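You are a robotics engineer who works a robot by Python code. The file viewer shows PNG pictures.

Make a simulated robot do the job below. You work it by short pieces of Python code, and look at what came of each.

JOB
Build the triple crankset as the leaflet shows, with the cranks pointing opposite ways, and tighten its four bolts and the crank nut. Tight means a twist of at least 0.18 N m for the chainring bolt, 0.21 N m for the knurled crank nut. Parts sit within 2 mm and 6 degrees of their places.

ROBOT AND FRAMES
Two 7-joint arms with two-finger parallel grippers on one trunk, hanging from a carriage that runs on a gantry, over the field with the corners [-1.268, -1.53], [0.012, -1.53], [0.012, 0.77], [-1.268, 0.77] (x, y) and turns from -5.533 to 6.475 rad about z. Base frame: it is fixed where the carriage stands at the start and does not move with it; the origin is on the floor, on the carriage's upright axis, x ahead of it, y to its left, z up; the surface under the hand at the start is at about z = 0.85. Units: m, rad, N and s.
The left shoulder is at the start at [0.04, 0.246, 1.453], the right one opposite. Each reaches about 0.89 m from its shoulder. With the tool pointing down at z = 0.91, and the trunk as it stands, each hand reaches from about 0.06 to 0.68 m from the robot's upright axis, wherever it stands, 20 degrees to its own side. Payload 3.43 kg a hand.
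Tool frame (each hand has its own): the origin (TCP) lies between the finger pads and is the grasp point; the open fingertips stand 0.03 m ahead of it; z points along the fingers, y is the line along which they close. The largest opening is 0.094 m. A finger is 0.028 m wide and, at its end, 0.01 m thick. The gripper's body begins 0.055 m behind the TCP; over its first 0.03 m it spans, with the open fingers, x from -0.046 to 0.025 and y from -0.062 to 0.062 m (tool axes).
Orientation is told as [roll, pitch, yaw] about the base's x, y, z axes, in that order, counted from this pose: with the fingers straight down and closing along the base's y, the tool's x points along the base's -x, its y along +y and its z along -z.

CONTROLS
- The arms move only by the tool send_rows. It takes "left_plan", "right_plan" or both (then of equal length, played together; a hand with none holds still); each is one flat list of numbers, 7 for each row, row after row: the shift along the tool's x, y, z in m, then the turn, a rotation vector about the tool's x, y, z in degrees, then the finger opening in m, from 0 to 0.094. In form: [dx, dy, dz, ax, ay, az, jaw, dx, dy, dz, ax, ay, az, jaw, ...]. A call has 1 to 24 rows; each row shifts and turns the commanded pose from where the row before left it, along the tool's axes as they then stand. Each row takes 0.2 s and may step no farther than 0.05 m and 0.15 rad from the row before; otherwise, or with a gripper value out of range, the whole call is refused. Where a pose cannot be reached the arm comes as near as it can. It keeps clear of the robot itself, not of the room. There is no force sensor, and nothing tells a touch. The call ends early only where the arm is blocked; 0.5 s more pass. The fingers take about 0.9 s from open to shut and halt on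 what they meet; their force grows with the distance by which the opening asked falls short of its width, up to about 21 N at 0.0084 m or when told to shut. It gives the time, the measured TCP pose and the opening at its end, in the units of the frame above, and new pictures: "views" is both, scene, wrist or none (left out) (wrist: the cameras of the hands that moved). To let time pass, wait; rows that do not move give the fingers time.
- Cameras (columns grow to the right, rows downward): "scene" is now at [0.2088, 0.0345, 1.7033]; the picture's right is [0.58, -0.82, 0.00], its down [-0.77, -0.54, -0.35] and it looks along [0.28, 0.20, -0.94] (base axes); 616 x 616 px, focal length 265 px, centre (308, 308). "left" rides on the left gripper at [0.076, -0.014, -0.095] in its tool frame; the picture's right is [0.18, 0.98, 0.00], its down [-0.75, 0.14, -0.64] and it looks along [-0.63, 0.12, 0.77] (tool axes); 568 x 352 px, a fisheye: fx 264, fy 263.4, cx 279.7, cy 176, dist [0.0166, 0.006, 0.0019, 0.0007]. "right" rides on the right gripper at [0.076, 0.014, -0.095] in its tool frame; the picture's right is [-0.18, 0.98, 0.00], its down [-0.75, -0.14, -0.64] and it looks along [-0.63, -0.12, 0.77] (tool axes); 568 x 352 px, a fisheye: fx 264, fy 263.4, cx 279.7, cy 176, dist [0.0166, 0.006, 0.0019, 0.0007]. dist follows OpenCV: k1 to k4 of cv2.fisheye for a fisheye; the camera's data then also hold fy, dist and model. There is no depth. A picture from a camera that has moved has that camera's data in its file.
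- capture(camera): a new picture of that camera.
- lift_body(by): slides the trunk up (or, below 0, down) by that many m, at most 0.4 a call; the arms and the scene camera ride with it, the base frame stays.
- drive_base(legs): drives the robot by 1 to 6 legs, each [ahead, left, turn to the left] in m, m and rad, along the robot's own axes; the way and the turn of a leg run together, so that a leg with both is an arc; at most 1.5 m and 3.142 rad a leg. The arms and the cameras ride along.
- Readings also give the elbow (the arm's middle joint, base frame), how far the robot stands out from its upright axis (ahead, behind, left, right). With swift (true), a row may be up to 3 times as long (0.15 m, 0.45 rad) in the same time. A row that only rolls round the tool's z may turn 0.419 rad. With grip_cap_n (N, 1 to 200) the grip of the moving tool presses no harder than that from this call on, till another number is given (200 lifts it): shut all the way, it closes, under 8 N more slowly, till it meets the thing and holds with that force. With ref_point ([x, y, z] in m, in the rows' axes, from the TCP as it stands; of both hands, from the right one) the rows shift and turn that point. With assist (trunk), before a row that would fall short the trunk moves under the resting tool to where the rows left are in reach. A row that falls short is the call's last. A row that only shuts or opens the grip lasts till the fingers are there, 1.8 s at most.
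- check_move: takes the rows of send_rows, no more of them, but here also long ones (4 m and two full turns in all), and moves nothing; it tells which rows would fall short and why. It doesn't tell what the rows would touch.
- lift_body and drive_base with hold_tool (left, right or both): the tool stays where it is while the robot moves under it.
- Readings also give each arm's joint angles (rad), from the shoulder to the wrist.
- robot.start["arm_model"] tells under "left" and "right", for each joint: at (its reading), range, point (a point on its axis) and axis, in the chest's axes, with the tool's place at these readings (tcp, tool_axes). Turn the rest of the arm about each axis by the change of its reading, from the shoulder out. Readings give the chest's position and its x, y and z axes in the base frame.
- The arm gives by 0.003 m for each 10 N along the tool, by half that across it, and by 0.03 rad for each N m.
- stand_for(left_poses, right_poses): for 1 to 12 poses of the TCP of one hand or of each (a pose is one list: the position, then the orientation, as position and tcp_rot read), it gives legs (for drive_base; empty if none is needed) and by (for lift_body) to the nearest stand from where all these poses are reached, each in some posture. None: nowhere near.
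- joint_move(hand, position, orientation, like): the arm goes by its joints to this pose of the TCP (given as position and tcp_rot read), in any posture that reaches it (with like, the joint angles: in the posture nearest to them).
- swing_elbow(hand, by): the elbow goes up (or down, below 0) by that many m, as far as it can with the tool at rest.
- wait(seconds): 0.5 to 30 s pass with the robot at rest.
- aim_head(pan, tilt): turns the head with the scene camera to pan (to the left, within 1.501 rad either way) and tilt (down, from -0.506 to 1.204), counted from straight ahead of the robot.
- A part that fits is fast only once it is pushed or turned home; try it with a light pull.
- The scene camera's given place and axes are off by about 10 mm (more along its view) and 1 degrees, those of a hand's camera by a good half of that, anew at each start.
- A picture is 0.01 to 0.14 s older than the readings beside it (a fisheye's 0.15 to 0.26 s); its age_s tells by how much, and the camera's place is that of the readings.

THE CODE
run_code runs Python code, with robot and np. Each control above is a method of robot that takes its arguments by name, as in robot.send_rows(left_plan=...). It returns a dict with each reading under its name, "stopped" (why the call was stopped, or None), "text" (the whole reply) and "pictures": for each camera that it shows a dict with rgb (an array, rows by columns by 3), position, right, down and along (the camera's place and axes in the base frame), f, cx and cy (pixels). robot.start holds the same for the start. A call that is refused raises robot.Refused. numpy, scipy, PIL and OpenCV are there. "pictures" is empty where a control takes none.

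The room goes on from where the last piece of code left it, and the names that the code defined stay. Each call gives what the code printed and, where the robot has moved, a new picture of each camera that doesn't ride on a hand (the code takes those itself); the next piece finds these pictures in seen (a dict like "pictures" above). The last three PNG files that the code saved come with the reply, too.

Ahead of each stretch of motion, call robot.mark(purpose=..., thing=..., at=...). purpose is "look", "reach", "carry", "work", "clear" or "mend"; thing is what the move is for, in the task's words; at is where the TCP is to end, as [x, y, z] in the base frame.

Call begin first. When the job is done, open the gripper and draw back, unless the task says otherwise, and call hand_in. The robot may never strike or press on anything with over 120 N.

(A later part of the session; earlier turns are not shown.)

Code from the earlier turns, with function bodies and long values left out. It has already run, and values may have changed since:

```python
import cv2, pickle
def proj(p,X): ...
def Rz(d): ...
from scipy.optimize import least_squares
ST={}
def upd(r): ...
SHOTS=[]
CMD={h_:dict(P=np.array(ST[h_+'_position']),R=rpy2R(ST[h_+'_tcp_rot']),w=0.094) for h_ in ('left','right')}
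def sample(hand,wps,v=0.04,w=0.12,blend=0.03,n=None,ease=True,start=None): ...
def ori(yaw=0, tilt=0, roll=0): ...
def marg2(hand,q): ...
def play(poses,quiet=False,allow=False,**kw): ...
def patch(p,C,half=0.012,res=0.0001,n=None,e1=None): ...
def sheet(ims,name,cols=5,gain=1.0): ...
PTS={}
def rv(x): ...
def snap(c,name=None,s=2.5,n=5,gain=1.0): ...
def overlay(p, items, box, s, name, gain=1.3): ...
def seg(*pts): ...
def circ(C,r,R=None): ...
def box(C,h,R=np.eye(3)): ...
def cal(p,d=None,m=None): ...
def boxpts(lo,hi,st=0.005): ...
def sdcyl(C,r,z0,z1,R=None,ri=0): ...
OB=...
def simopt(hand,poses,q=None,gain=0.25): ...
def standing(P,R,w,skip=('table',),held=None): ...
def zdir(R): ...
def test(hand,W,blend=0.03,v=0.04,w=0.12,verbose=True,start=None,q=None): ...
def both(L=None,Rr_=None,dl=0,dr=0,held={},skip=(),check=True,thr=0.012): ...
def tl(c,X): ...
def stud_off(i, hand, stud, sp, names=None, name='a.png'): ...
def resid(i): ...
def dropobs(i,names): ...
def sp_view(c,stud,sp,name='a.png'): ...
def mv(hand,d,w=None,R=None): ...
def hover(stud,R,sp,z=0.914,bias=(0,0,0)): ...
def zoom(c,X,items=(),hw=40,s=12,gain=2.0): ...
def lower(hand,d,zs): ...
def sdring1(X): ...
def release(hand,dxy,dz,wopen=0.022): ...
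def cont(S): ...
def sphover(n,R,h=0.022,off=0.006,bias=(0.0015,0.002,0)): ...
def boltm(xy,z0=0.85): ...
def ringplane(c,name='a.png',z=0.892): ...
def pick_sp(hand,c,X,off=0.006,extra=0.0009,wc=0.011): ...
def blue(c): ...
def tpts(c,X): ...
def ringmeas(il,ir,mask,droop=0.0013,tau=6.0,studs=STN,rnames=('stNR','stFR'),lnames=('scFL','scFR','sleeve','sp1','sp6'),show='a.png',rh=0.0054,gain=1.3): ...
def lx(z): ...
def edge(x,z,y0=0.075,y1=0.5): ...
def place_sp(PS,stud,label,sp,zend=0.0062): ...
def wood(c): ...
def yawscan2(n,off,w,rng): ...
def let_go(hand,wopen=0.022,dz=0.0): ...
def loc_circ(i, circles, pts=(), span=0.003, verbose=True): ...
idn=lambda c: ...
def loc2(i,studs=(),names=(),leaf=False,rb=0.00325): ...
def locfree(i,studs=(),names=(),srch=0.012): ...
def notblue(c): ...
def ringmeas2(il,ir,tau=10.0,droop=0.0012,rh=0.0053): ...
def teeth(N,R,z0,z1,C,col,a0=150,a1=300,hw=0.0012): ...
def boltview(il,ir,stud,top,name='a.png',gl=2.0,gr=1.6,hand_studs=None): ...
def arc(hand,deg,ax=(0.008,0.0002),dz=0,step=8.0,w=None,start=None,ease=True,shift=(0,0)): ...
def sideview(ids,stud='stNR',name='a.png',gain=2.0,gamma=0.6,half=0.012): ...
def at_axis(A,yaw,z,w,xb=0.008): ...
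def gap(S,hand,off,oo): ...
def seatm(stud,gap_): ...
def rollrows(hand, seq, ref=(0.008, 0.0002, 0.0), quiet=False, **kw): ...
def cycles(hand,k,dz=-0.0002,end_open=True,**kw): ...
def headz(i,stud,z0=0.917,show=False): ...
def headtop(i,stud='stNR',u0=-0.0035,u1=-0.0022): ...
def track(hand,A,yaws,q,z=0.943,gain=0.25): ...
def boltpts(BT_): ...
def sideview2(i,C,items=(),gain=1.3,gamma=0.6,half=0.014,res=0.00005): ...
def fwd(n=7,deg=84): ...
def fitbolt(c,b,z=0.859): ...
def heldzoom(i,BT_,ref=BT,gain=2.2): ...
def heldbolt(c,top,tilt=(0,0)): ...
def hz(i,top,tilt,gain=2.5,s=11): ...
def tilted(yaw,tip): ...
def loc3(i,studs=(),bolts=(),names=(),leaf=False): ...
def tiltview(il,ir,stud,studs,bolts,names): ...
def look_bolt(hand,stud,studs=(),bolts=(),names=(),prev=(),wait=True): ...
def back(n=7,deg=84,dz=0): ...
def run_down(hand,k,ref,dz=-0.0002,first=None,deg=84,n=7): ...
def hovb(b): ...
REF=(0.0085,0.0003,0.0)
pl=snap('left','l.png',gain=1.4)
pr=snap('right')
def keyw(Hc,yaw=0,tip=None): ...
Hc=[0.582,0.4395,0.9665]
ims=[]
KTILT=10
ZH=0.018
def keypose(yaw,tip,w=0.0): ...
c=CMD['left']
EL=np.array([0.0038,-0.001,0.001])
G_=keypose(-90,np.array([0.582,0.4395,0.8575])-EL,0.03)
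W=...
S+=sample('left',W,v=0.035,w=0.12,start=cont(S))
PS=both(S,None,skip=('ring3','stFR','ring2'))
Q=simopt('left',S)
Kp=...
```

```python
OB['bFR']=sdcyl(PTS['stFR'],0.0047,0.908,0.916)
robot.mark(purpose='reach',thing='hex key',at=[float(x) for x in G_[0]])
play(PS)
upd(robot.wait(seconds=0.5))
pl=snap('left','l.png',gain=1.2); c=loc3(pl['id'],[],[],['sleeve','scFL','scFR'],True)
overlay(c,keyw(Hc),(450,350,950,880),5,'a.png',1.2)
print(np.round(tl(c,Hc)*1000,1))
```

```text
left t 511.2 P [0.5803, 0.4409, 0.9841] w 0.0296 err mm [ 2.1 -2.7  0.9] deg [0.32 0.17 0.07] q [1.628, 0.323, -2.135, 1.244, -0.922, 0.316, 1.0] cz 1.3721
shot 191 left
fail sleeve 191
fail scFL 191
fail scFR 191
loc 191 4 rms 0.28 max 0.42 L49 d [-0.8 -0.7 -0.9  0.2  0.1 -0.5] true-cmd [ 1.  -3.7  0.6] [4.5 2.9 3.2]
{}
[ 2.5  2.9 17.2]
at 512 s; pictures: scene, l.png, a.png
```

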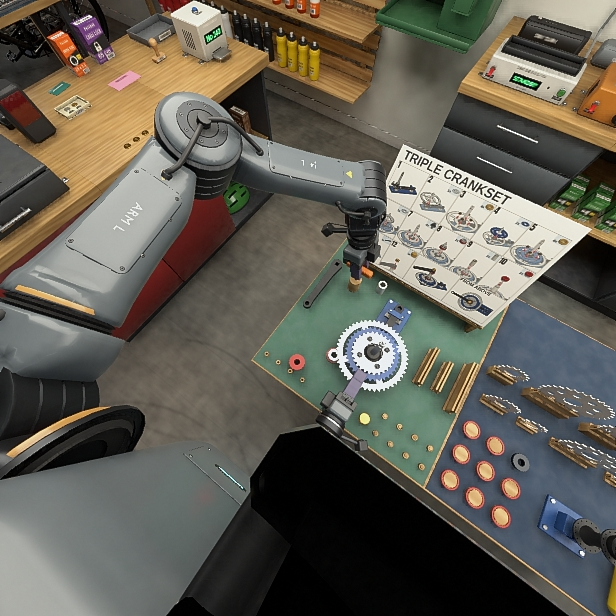

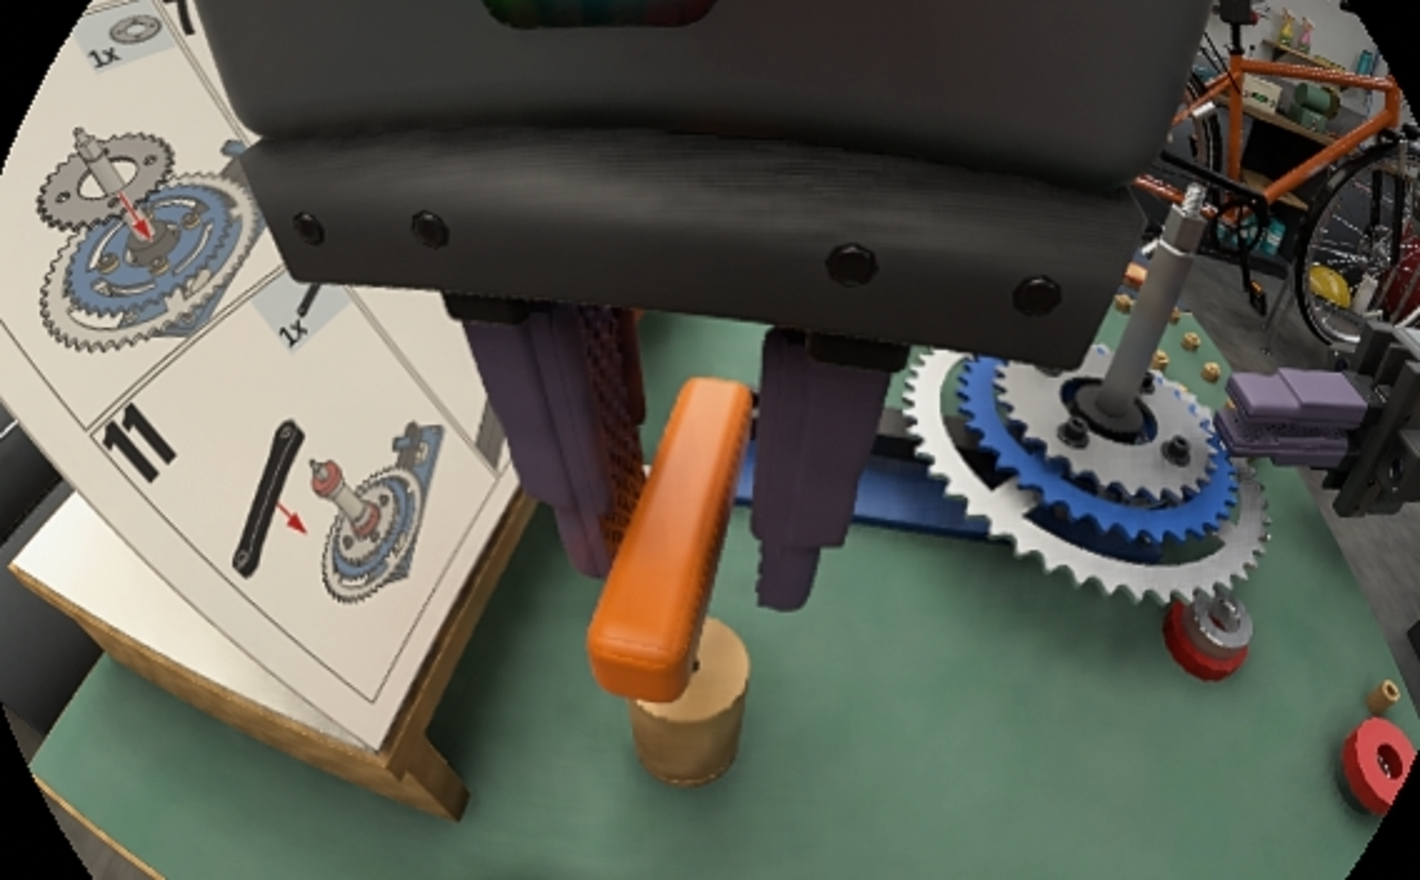

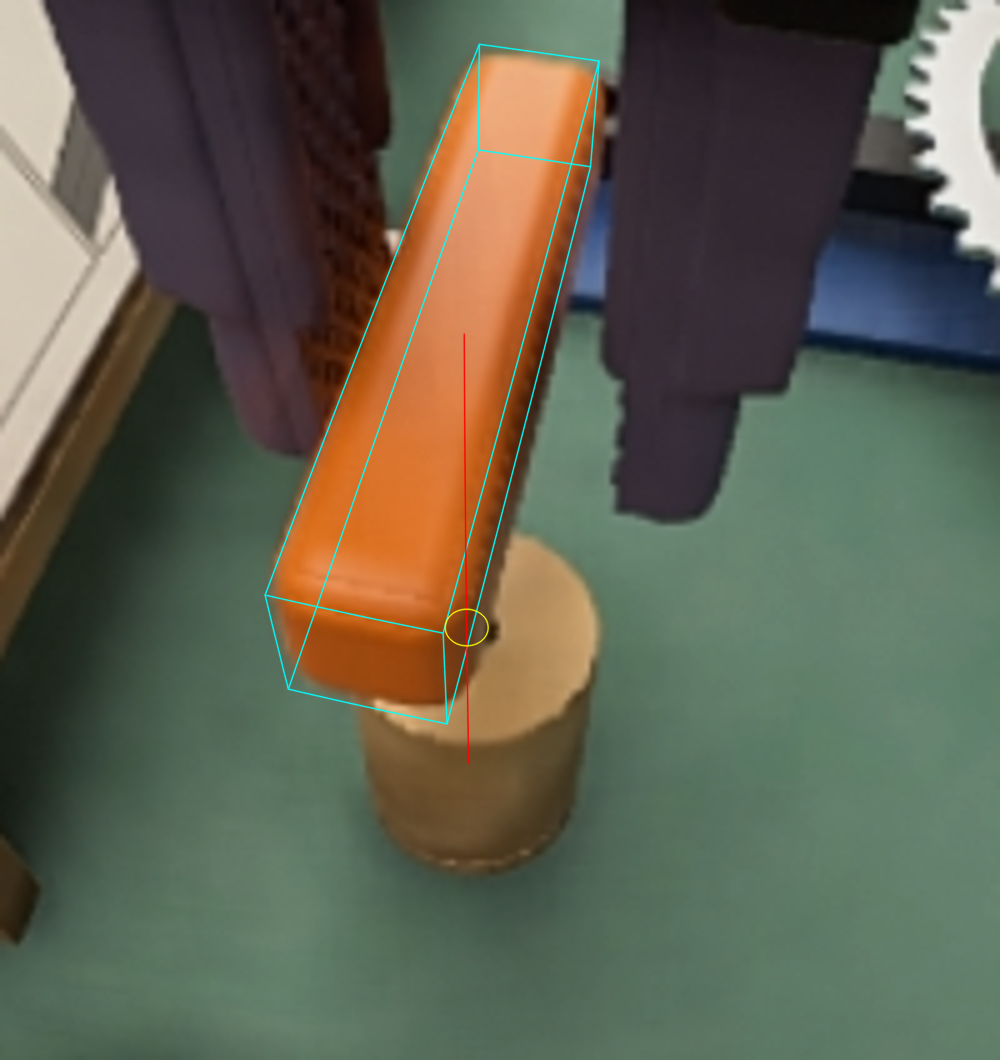

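```python
S=lower('left',(0.0016,0.0014),(0.0003,)); S+=[(S[-1][0],S[-1][1],0.0)]*2
play({'left':S},grip_cap_n=14)
upd(robot.wait(seconds=0.5)); print(ST['left_width'])
pl=snap('left','l.png',gain=1.2); c=loc3(pl['id'],[],['stFL','stNL'],[],True)
KT=np.array([0.0,0.0,0.0175])
def keyt(c,KT_,TIP_):
    P,R=c['P'],c['R']; s=(KT_-TIP_)/np.linalg.norm(KT_-TIP_); x=np.cross([0,1,0],s); x/=np.linalg.norm(x); Rk=np.c_[x,np.cross(s,x),s]
    it=[(P+q@R.T,(0,255,255)) for q in box(KT_,np.array([.04,.008,.0085]),Rk)]
    return it+[(P+circ(TIP_,0.0022,Rk)@R.T,(255,0,0)),(P+seg(KT_,TIP_)@R.T,(255,0,0))]
KTIP=KT+0.109*np.array([np.sin(np.radians(10)),0,np.cos(np.radians(10))])
overlay(c,keyt(c,KT,KTIP)+[(circ([0.582,0.4395,0.905],0.003),(255,255,0))],(450,350,950,880),5,'a.png',1.2)
print(np.round(tl(c,Hc)*1000,1))
```

```text
left t 513.2 P [0.5812, 0.4418, 0.9845] w 0.0178 err mm [ 1.4 -3.2  1. ] deg [0.2  0.11 0.2 ] q [1.627, 0.321, -2.135, 1.234, -0.92, 0.319, 0.995] cz 1.3721
0.0178
shot 192 left
loc 192 5 rms 0.11 max 0.22 flFL d [ 0.  -0.8 -1.2  0.6 -0.7  0.1] true-cmd [ 1.2 -3.8 -0.3] [6.  2.  4.1]
{'flNL': [-0.01, 0.02], 'flFL': [0.19, -0.11]}
[ 1.1  1.  16.8]
at 514 s; pictures: scene, l.png, a.png
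```

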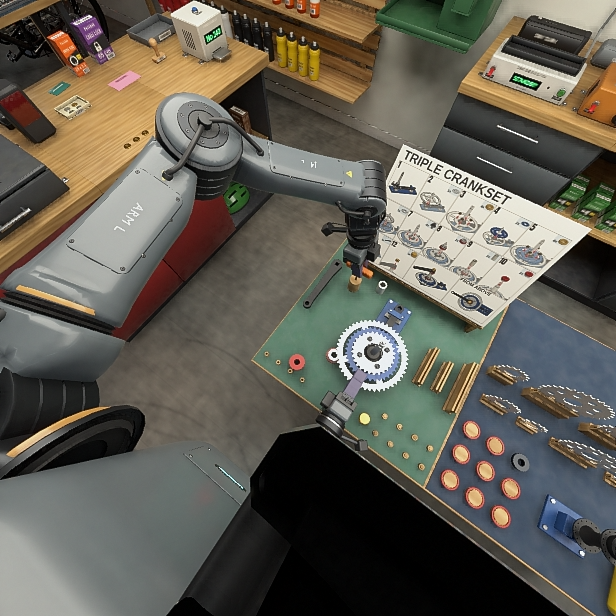

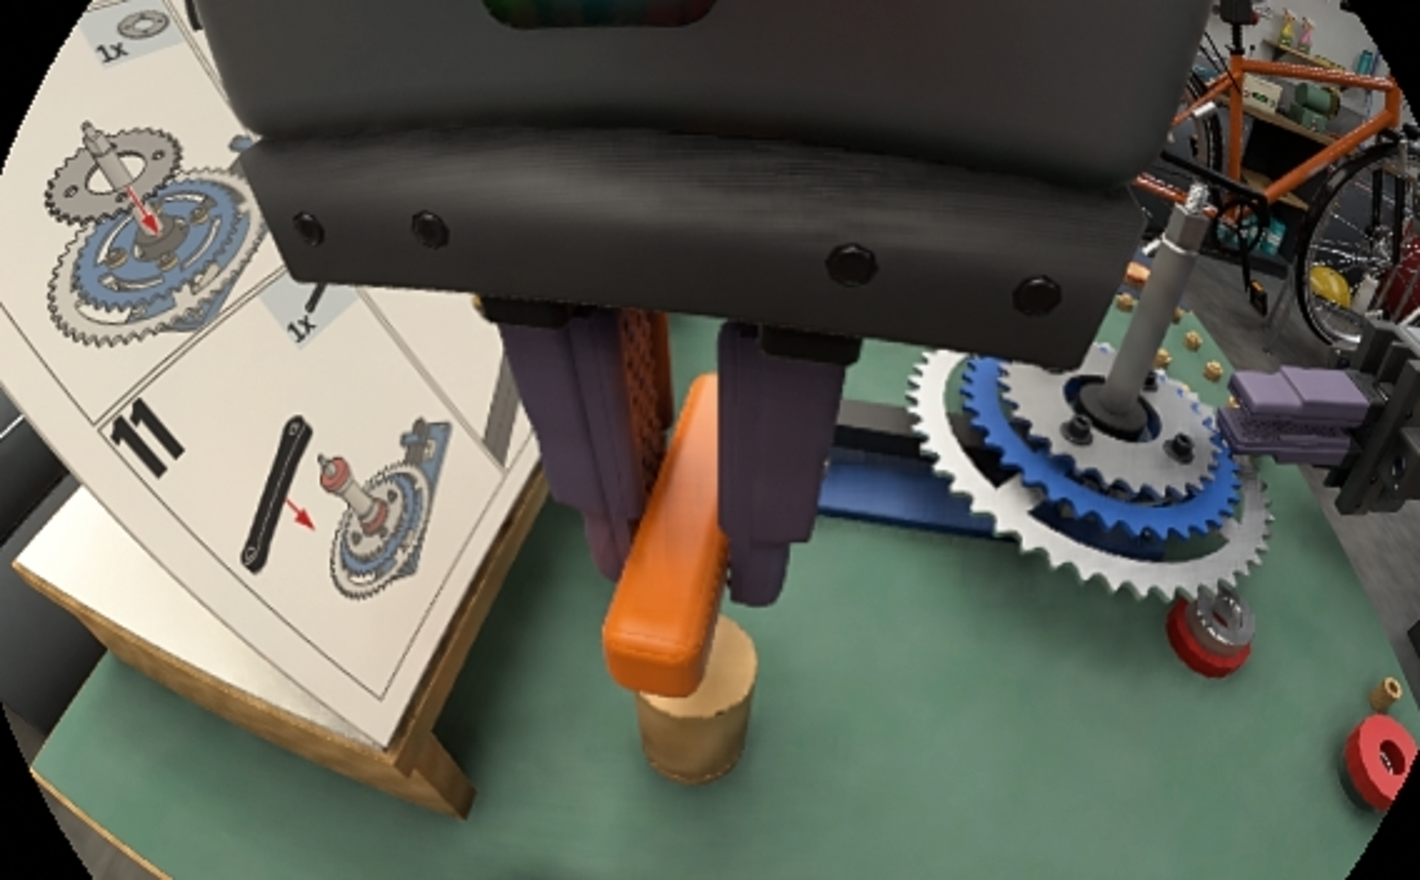

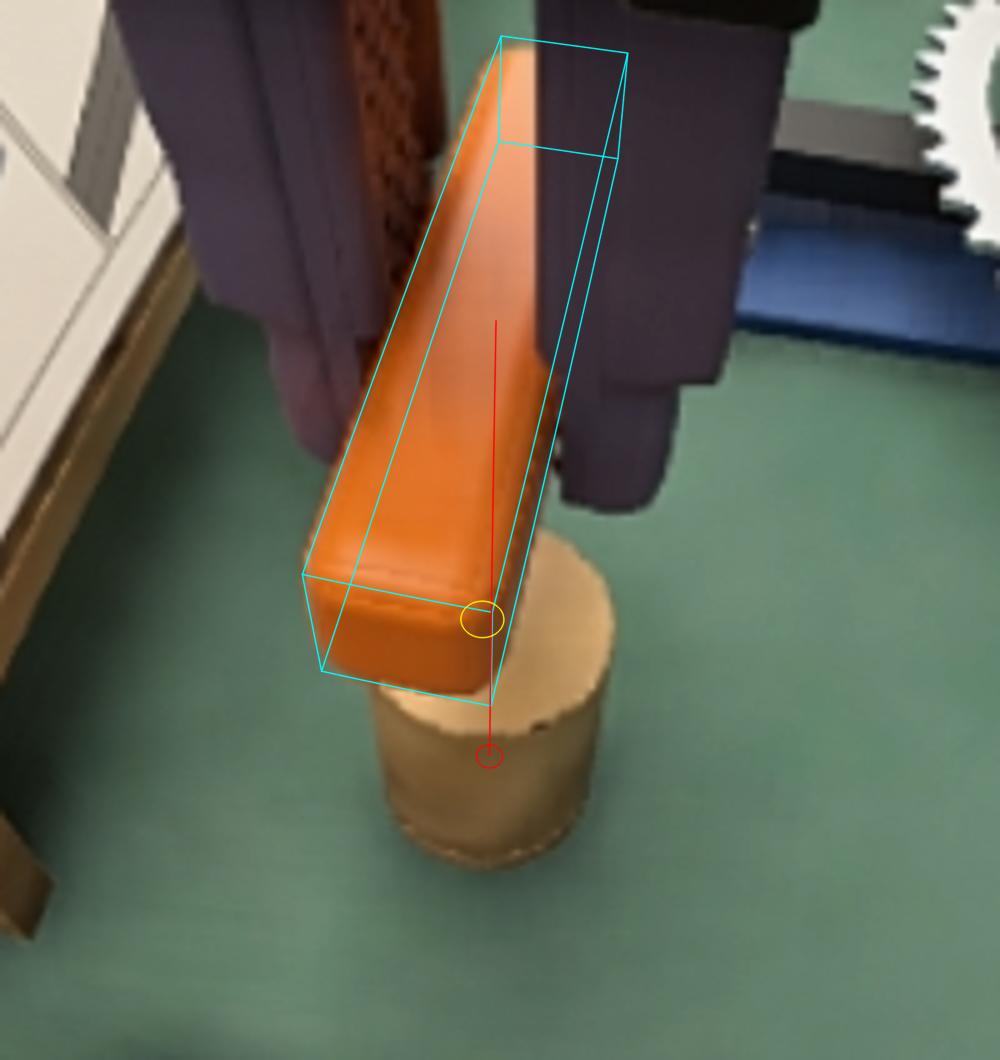

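```python
KT=np.array([0.0004,0.0,0.0172]); KTIP=KT+0.109*np.array([np.sin(np.radians(10)),0,np.cos(np.radians(10))])
def keypts():
    s=(KT-KTIP)/np.linalg.norm(KT-KTIP); x=np.cross([0,1,0],s); x/=np.linalg.norm(x); Rk=np.c_[x,np.cross(s,x),s]
    return np.r_[KT+boxpts([-.04,-.009,-.009],[.04,.009,.009],0.004)@Rk.T, np.linspace(KT,KTIP,30)]
def keypose(yaw,tip,w=0.0):
    s=(KTIP-KT)/np.linalg.norm(KTIP-KT); ax=np.cross(s,[0,0,1.]); Rk=rv(ax/np.linalg.norm(ax)*np.arccos(s[2]))
    R=ori(yaw)@Rk; return (np.array(tip)-R@KTIP,R,w)
print(np.round(keypose(-90,[0,0,0])[1]-ori(-90,10),4))
KEYOB=OB.pop('key')
c=CMD['left']; EL=np.array([0.004,-0.0015,0.0005])
H=keypose(-78,np.r_[PTS['stFR'][:2],0.930]-EL)
W=[(c['P']+[0,0,0.075],None,0),((0.53,0.35,1.075),ori(-85,10),0),(H[0]+[0.015,0.0,0.014],H[1],0),H]
S=sample('left',W,v=0.03,w=0.1,blend=0.018)
for s in S[:5]: print(np.round(s[0]+s[1]@KTIP,4))
PS=both(S,None,held={'left':keypts()},skip=('holder','table'))
```

```text
[[ 0.  0.  0.]
 [-0.  0. -0.]
 [-0.  0.  0.]]
[0.5798 0.4424 0.8746]
[0.5798 0.4424 0.903 ]
[0.5772 0.4374 0.93  ]
[0.5647 0.4135 0.9375]
[0.5517 0.3886 0.9418]
left 12 rows; near: {'thread': (0.0109, 'held', 12)}
every row is in reach
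at 514 s; pictures: scene
```

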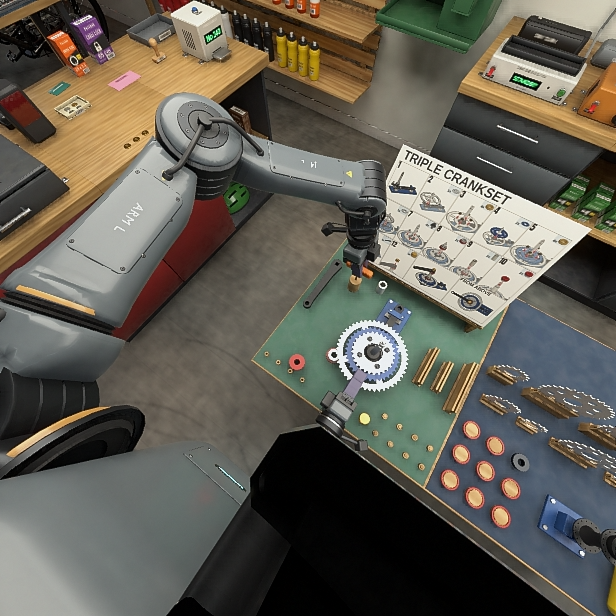

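```python
c=CMD['left']
S=[(c['P']+[-0.0005,-0.0006,0.010],c['R'],0),(c['P']+[-0.001,-0.0012,0.028],c['R'],0),(c['P']+[-0.001,-0.0012,0.048],c['R'],0),(c['P']+[-0.001,-0.0012,0.066],c['R'],0)]
W=[(c['P']+[-0.003,-0.006,0.085],None,0),((0.53,0.35,1.075),ori(-85,10),0),(H[0]+[0.015,0.0,0.014],H[1],0),H]
S+=sample('left',W,v=0.03,w=0.1,blend=0.018,start=cont(S))
PS=both(S,None,held={'left':keypts()},skip=('holder','table'))
robot.mark(purpose='carry',thing='hex key',at=[float(x) for x in H[0]])
play(PS)
upd(robot.wait(seconds=0.5))
pl=snap('left','l.png',gain=1.2); pr=snap('right','r.png',gain=1.3)
```

```text
left 14 rows; near: {'thread': (0.0109, 'held', 14)}
every row is in reach
left t 516.9 P [0.4443, 0.2596, 1.0515] w 0.0178 err mm [ 4.6 -1.7 -4. ] deg [0.37 0.08 0.19] q [1.686, 0.124, -1.892, 1.651, -1.089, 0.063, 1.747] cz 1.3709
shot 193 left
shot 194 right
at 517 s; pictures: scene, l.png, r.png
```

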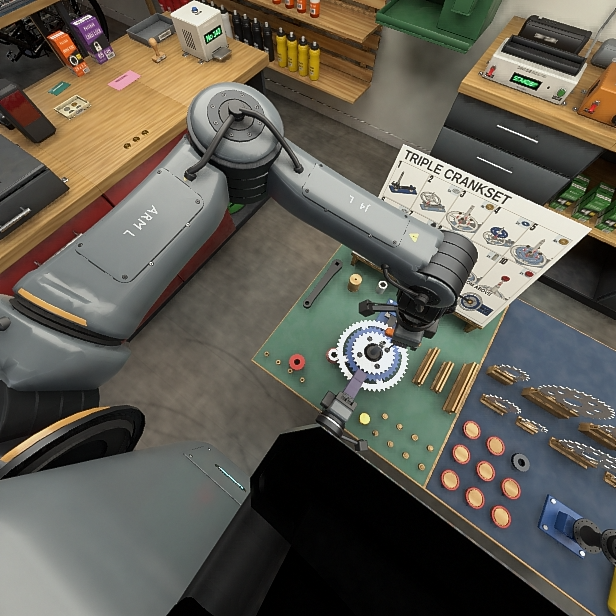

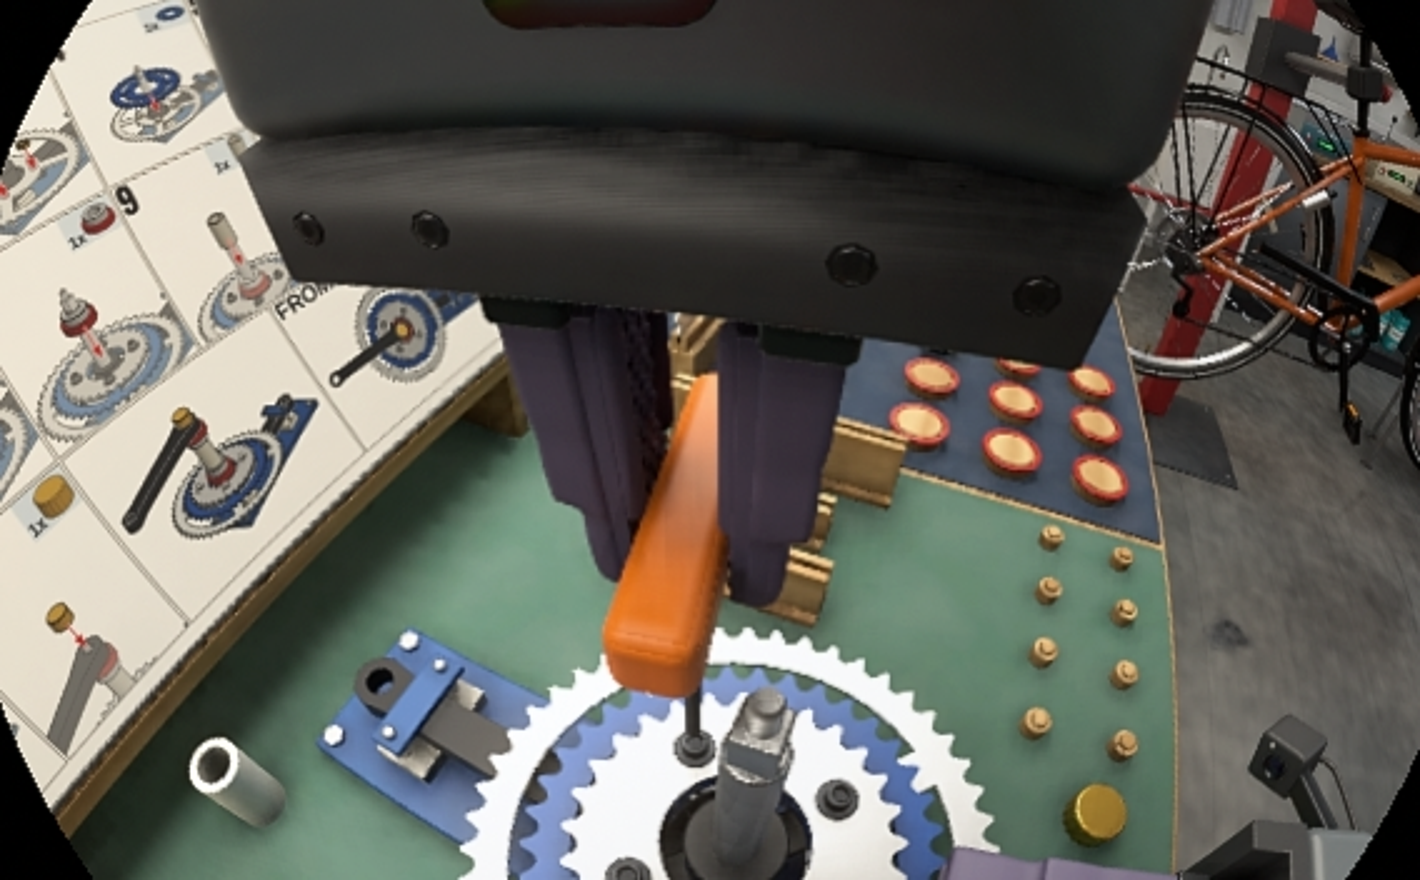

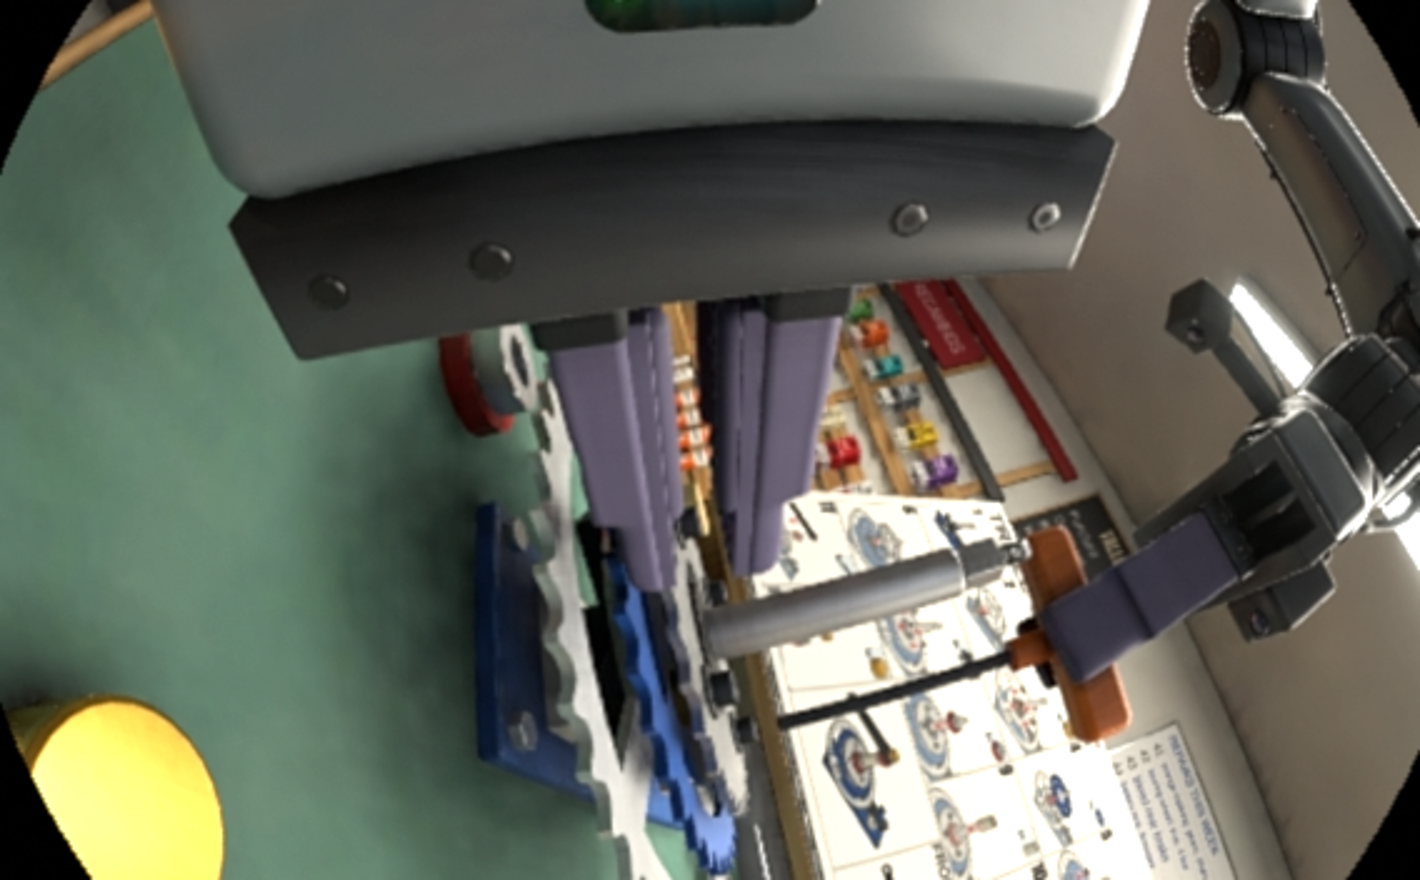

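```python
def sideimg(i,C,us,zs):
    c=cal(i); C=np.r_[C[:2],0.0]; v=C-c['position']; v[2]=0; v/=np.linalg.norm(v); e1=np.cross(v,[0,0,1.])
    U,Z=np.meshgrid(us,zs); uv=proj(c,C+U.reshape(-1,1)*e1+Z.reshape(-1,1)*np.array([0,0,1.])).astype(np.float32)
    return cv2.remap(c['rgb'],uv[:,0].reshape(U.shape),uv[:,1].reshape(U.shape),cv2.INTER_CUBIC).astype(float).mean(2),e1
def band(prof,us,w,tol=0.0009):
    g=np.gradient(prof); best=None; du=us[1]-us[0]
    for ww in np.arange(w-tol,w+tol,du):
        k=int(round(ww/du)); s=np.minimum(-g[:-k],g[k:])+0.2*(g[k:]-g[:-k]); j=s.argmax()
        if best is None or s[j]>best[0]: best=(s[j],(us[j]+us[j+k])/2,k*du)
    return best
def shaftside(i,stud,z0,z1):
    us=np.arange(-0.009,0.009,0.00005); zs=np.arange(z0,z1,0.001); im,e1=sideimg(i,PTS[stud],us,zs)
    o=np.array([band(r,us,0.0045) for r in im]); k=o[:,0]>0.5*np.percentile(o[:,0],75)
    s=least_squares(lambda p:(p[0]+p[1]*(zs[k]-0.9155)-o[k,1])/0.0001,[np.median(o[k,1]),0],loss='soft_l1').x
    return s,np.median(o[k,2]),e1
def headside(i,stud):
    us=np.arange(-0.009,0.009,0.00005); im,e1=sideimg(i,PTS[stud],us,np.arange(0.9112,0.9138,0.0003)); return band(im.mean(0),us,0.009,0.0006)
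NM=['scFL','scFR','sleeve']
def keyview(il,ir,stud,bolts,names=NM,leaf=True,zlo=0.932):
    c=loc3(il,[],bolts,names,leaf); X=c['P']+c['R']@KTIP; Tp=np.r_[PTS[stud][:2],0.9155]; d=Tp-X; ax=c['R']@(KTIP-KT)/0.109
    print('socket - tip',np.round(d*1000,2),'lean',np.round(np.degrees(ax[:2]),2),'w',SHOTS[il]['w'])
    it=keyt(c,KT,KTIP)+[(circ(Tp,0.0046),(0,255,0)),(circ(np.r_[Tp[:2],0.9087],0.0079),(0,255,0))]; M=Tp+[0,0,0.008]
    ims=[zoom(c,M,it,45,15,1.8),zoom(c,M,[],45,15,1.8)]
    if ir is not None:
        c2=loc3(ir,[],[],[],True); C=np.r_[Tp[:2],0.920]; ims+=[sideview2(ir,C,it),sideview2(ir,C)]
        s,wd,e1=shaftside(ir,stud,zlo,0.975); h=headside(ir,stud)
        print('side: shaft u at socket %.2f slope %.2f deg width %.2f | head u %.2f (w %.1f) | model shaft u %.2f slope %.2f'%(s[0]*1000,np.degrees(s[1]),wd*1000,h[1]*1000,h[2]*1000,((X-Tp)@e1+(X[2]-0.9155)*(ax@e1))*1000,-np.degrees(ax@e1)),np.round(e1[:2],2))
    sheet(ims,'a.png',2); return c,d
c,d=keyview(193,194,'stFR',['stNR'])
```

```text
loc 193 19 rms 0.08 max 0.19 scFR d [ 0.  -1.  -0.4 -0.2  0.6 -0.7] true-cmd [ 4.9 -2.4 -3.9] [6.4 2.6 3. ]
{'scFL': [0.09, 0.09], 'scFR': [0.13, 0.13], 'sleeve': [-0.08, 0.03], 'flNR': [-0.08, 0.01]}
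socket - tip [ -0.54   0.11 -10.05] lean [-0.15  0.37] w 0.0178
loc 194 20 rms 0.12 max 0.23 L10 d [-1.3  0.9 -0.8 -0.5 -0.5  1.6] true-cmd [-0.6  3.5  1.4] [2.8 1.  0.6]
{}
side: shaft u at socket -0.58 slope -0.19 deg width 4.70 | head u -0.85 (w 8.9) | model shaft u 0.16 slope 0.39 [ 0.22 -0.97]
at 517 s; pictures: a.png
```

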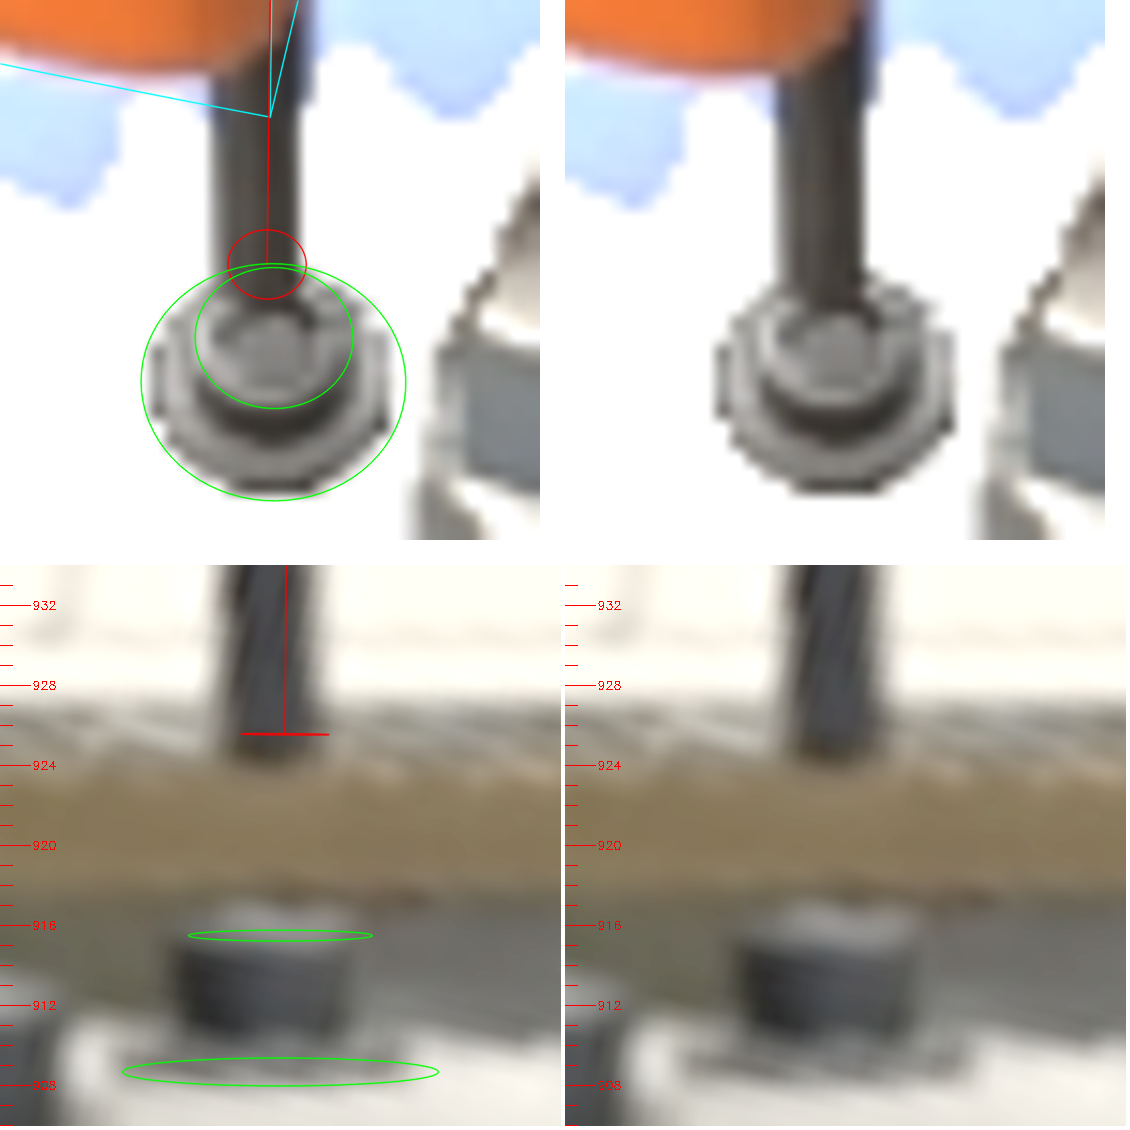

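```python
s_=(KTIP-KT)/np.linalg.norm(KTIP-KT); KTIP=KTIP+0.0014*s_+[0,0.00045,0]
play({'left':lower('left',(-0.0007,0.0),(-0.003,-0.006,-0.007))})
upd(robot.wait(seconds=0.5))
pl=snap('left'); pr=snap('right')
c,d=keyview(pl['id'],pr['id'],'stFR',['stNR'])
```

```text
left t 518.3 P [0.4429, 0.26, 1.0474] w 0.0178 err mm [ 3.9 -1.3 -1.1] deg [0.41 0.15 0.18] q [1.679, 0.122, -1.897, 1.651, -1.084, 0.054, 1.744] cz 1.3709
shot 195 left
shot 196 right
loc 195 17 rms 0.08 max 0.18 scFL d [ 0.9  0.1 -0.6  0.4  0.1 -0.4] true-cmd [ 4.6 -2.1 -1.7] [6.7 2.7 3. ]
{'scFL': [0.16, 0.09], 'scFR': [0.01, 0.0], 'sleeve': [-0.07, 0.11], 'flNR': [-0.01, -0.04]}
socket - tip [ 0.04 -0.36 -3.91] lean [0.07 0.44] w 0.0178
loc 196 20 rms 0.12 max 0.22 L10 d [-1.3  0.9 -0.8 -0.6 -0.5  1.6] true-cmd [-0.5  3.5  1.4] [2.8 1.  0.5]
{}
side: shaft u at socket -1.15 slope -0.28 deg width 5.25 | head u -0.90 (w 8.7) | model shaft u -0.38 slope 0.41 [ 0.22 -0.97]
at 519 s; pictures: scene, a.png
```

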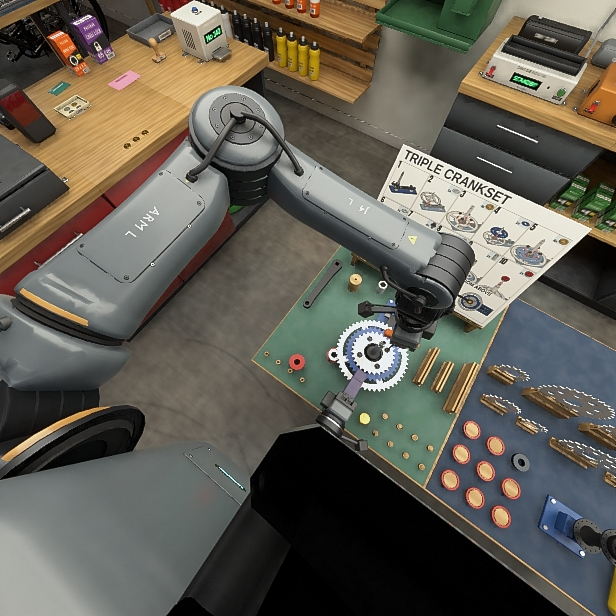

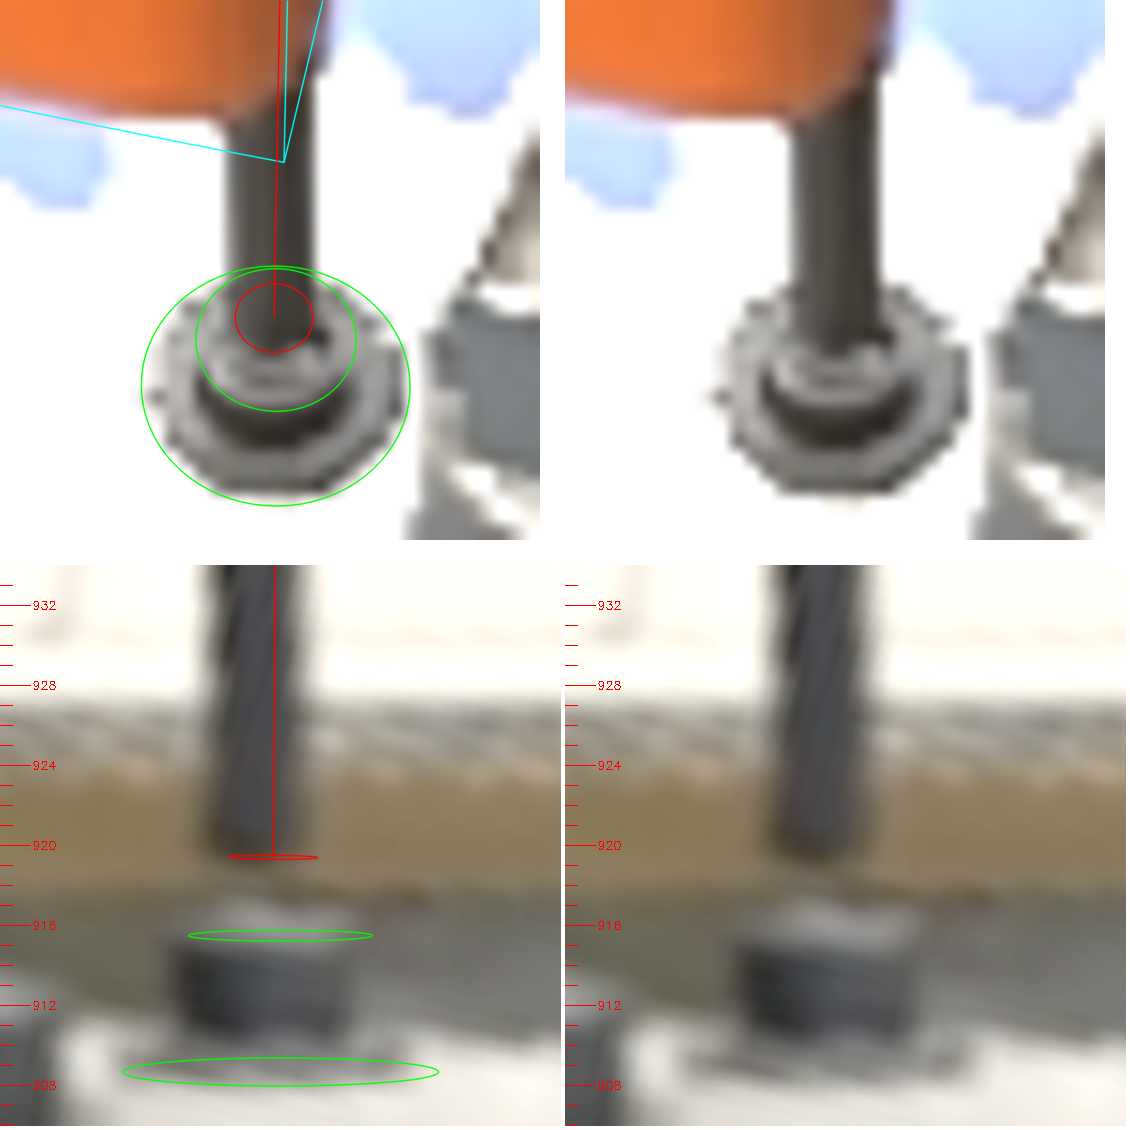

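```python
robot.mark(purpose='work',thing='chainring bolt',at=[0.4435,0.259,1.040])
play({'left':lower('left',(0.0001,-0.0003),(-0.0025,-0.0048,-0.006))})
upd(robot.wait(seconds=0.5))
pl=snap('left'); pr=snap('right')
c,d=keyview(pl['id'],pr['id'],'stFR',['stNR'])
def handlez(i):
    p=SHOTS[i]; r=p['rgb'].astype(float); m=np.clip(((r[...,0]-r[...,2])/(r[...,0]+r[...,2]+20)-0.25)/0.25,0,1); m=m[::-1,::-1][240:290,235:290]; ys,xs=np.mgrid[:50,:55]
    col=m[:,18:38].sum(0).mean(); row=m[8:24]; return round(col,2),round(float((row*xs[8:24]).sum()/row.sum()),2)
print([handlez(i) for i in (192,193,195,pl['id'])])
```

```text
left t 519.5 P [0.4432, 0.2602, 1.0426] w 0.0178 err mm [ 4.1 -0.8  0.1] deg [0.41 0.15 0.18] q [1.67, 0.12, -1.901, 1.642, -1.08, 0.051, 1.738] cz 1.3709
shot 197 left
shot 198 right
loc 197 16 rms 0.08 max 0.16 scFL d [ 0.9 -1.  -0.9  0.2  1.4 -0.7] true-cmd [ 4.7 -2.2 -0.2] [6.8 2.9 2.9]
{'scFL': [0.11, 0.12], 'scFR': [0.02, 0.09], 'sleeve': [-0.01, 0.08], 'flNR': [-0.05, 0.03]}
socket - tip [-0.14  0.07  0.6 ] lean [0.06 0.45] w 0.0178
loc 198 20 rms 0.12 max 0.23 L10 d [-1.3  0.9 -0.8 -0.6 -0.5  1.6] true-cmd [-0.6  3.5  1.4] [2.8 1.  0.6]
{}
side: shaft u at socket -0.76 slope -0.18 deg width 5.30 | head u -0.78 (w 8.7) | model shaft u 0.10 slope 0.42 [ 0.22 -0.97]
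[(np.float64(40.4), 27.56), (np.float64(36.58), 26.79), (np.float64(36.52), 26.81), (np.float64(36.47), 26.83)]
at 520 s; pictures: scene, a.png
```

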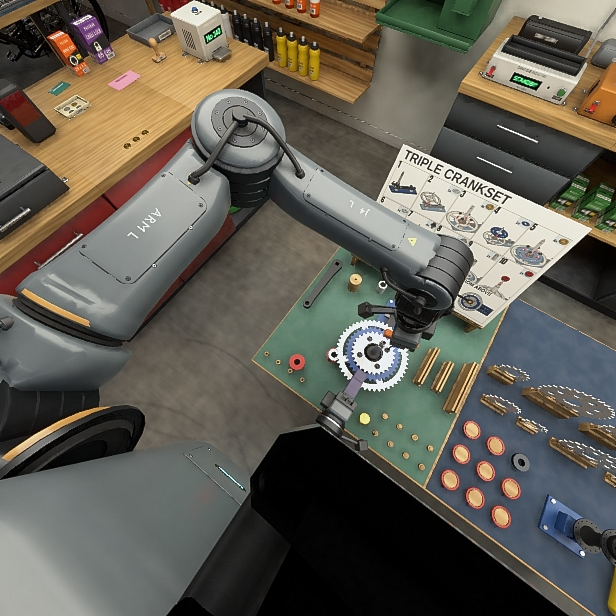

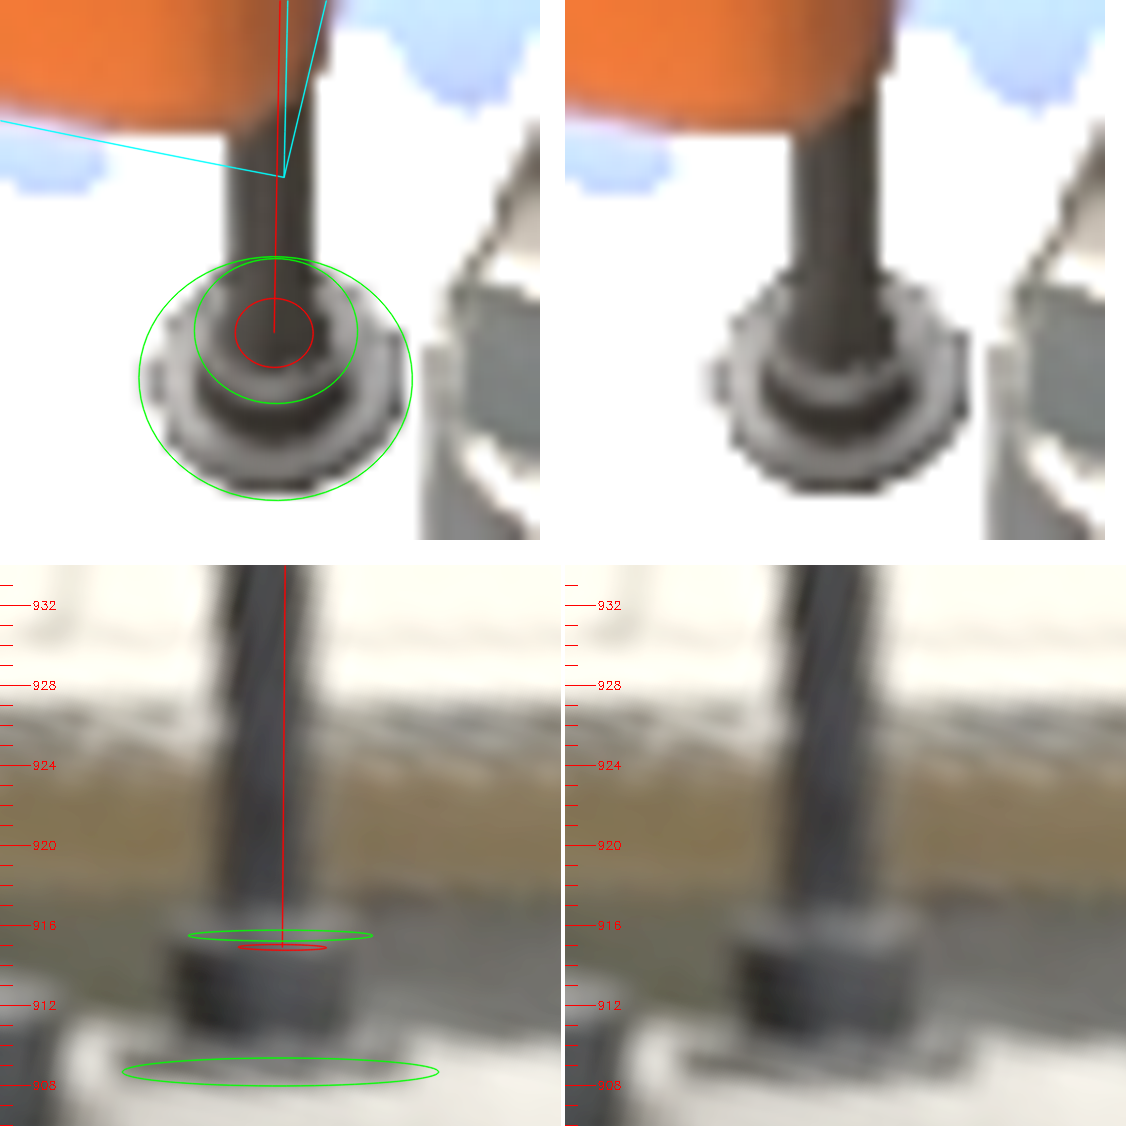

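```python
play({'left':lower('left',(0.0,0.0),(-0.0015,-0.0026))})
upd(robot.wait(seconds=0.5))
pl=snap('left'); pr=snap('right')
c,d=keyview(pl['id'],pr['id'],'stFR',['stNR'])
print([handlez(i) for i in (197,pl['id'])])
```

```text
left t 520.5 P [0.4424, 0.2594, 1.041] w 0.0178 err mm [ 3.3 -1.6  1.1] deg [0.41 0.15 0.18] q [1.676, 0.115, -1.918, 1.642, -1.065, 0.054, 1.744] cz 1.3717
shot 199 left
shot 200 right
loc 199 15 rms 0.10 max 0.21 scFR d [ 1.5 -0.6 -0.2 -0.2  0.  -0.4] true-cmd [ 4.7 -2.1  0.3] [6.3 3.  2.7]
{'scFL': [0.12, 0.16], 'scFR': [0.18, 0.1], 'sleeve': [-0.05, 0.09], 'flNR': [-0.04, -0.01]}
socket - tip [-0.18  0.    2.67] lean [0.05 0.42] w 0.0178
loc 200 20 rms 0.12 max 0.20 L10 d [-1.3  0.9 -0.8 -0.6 -0.6  1.6] true-cmd [-0.4  3.5  1.4] [2.7 0.9 0.5]
{}
side: shaft u at socket -0.85 slope -0.09 deg width 4.72 | head u -0.78 (w 8.8) | model shaft u 0.06 slope 0.39 [ 0.22 -0.97]
[(np.float64(36.47), 26.83), (np.float64(36.52), 26.85)]
at 521 s; pictures: scene, a.png
```

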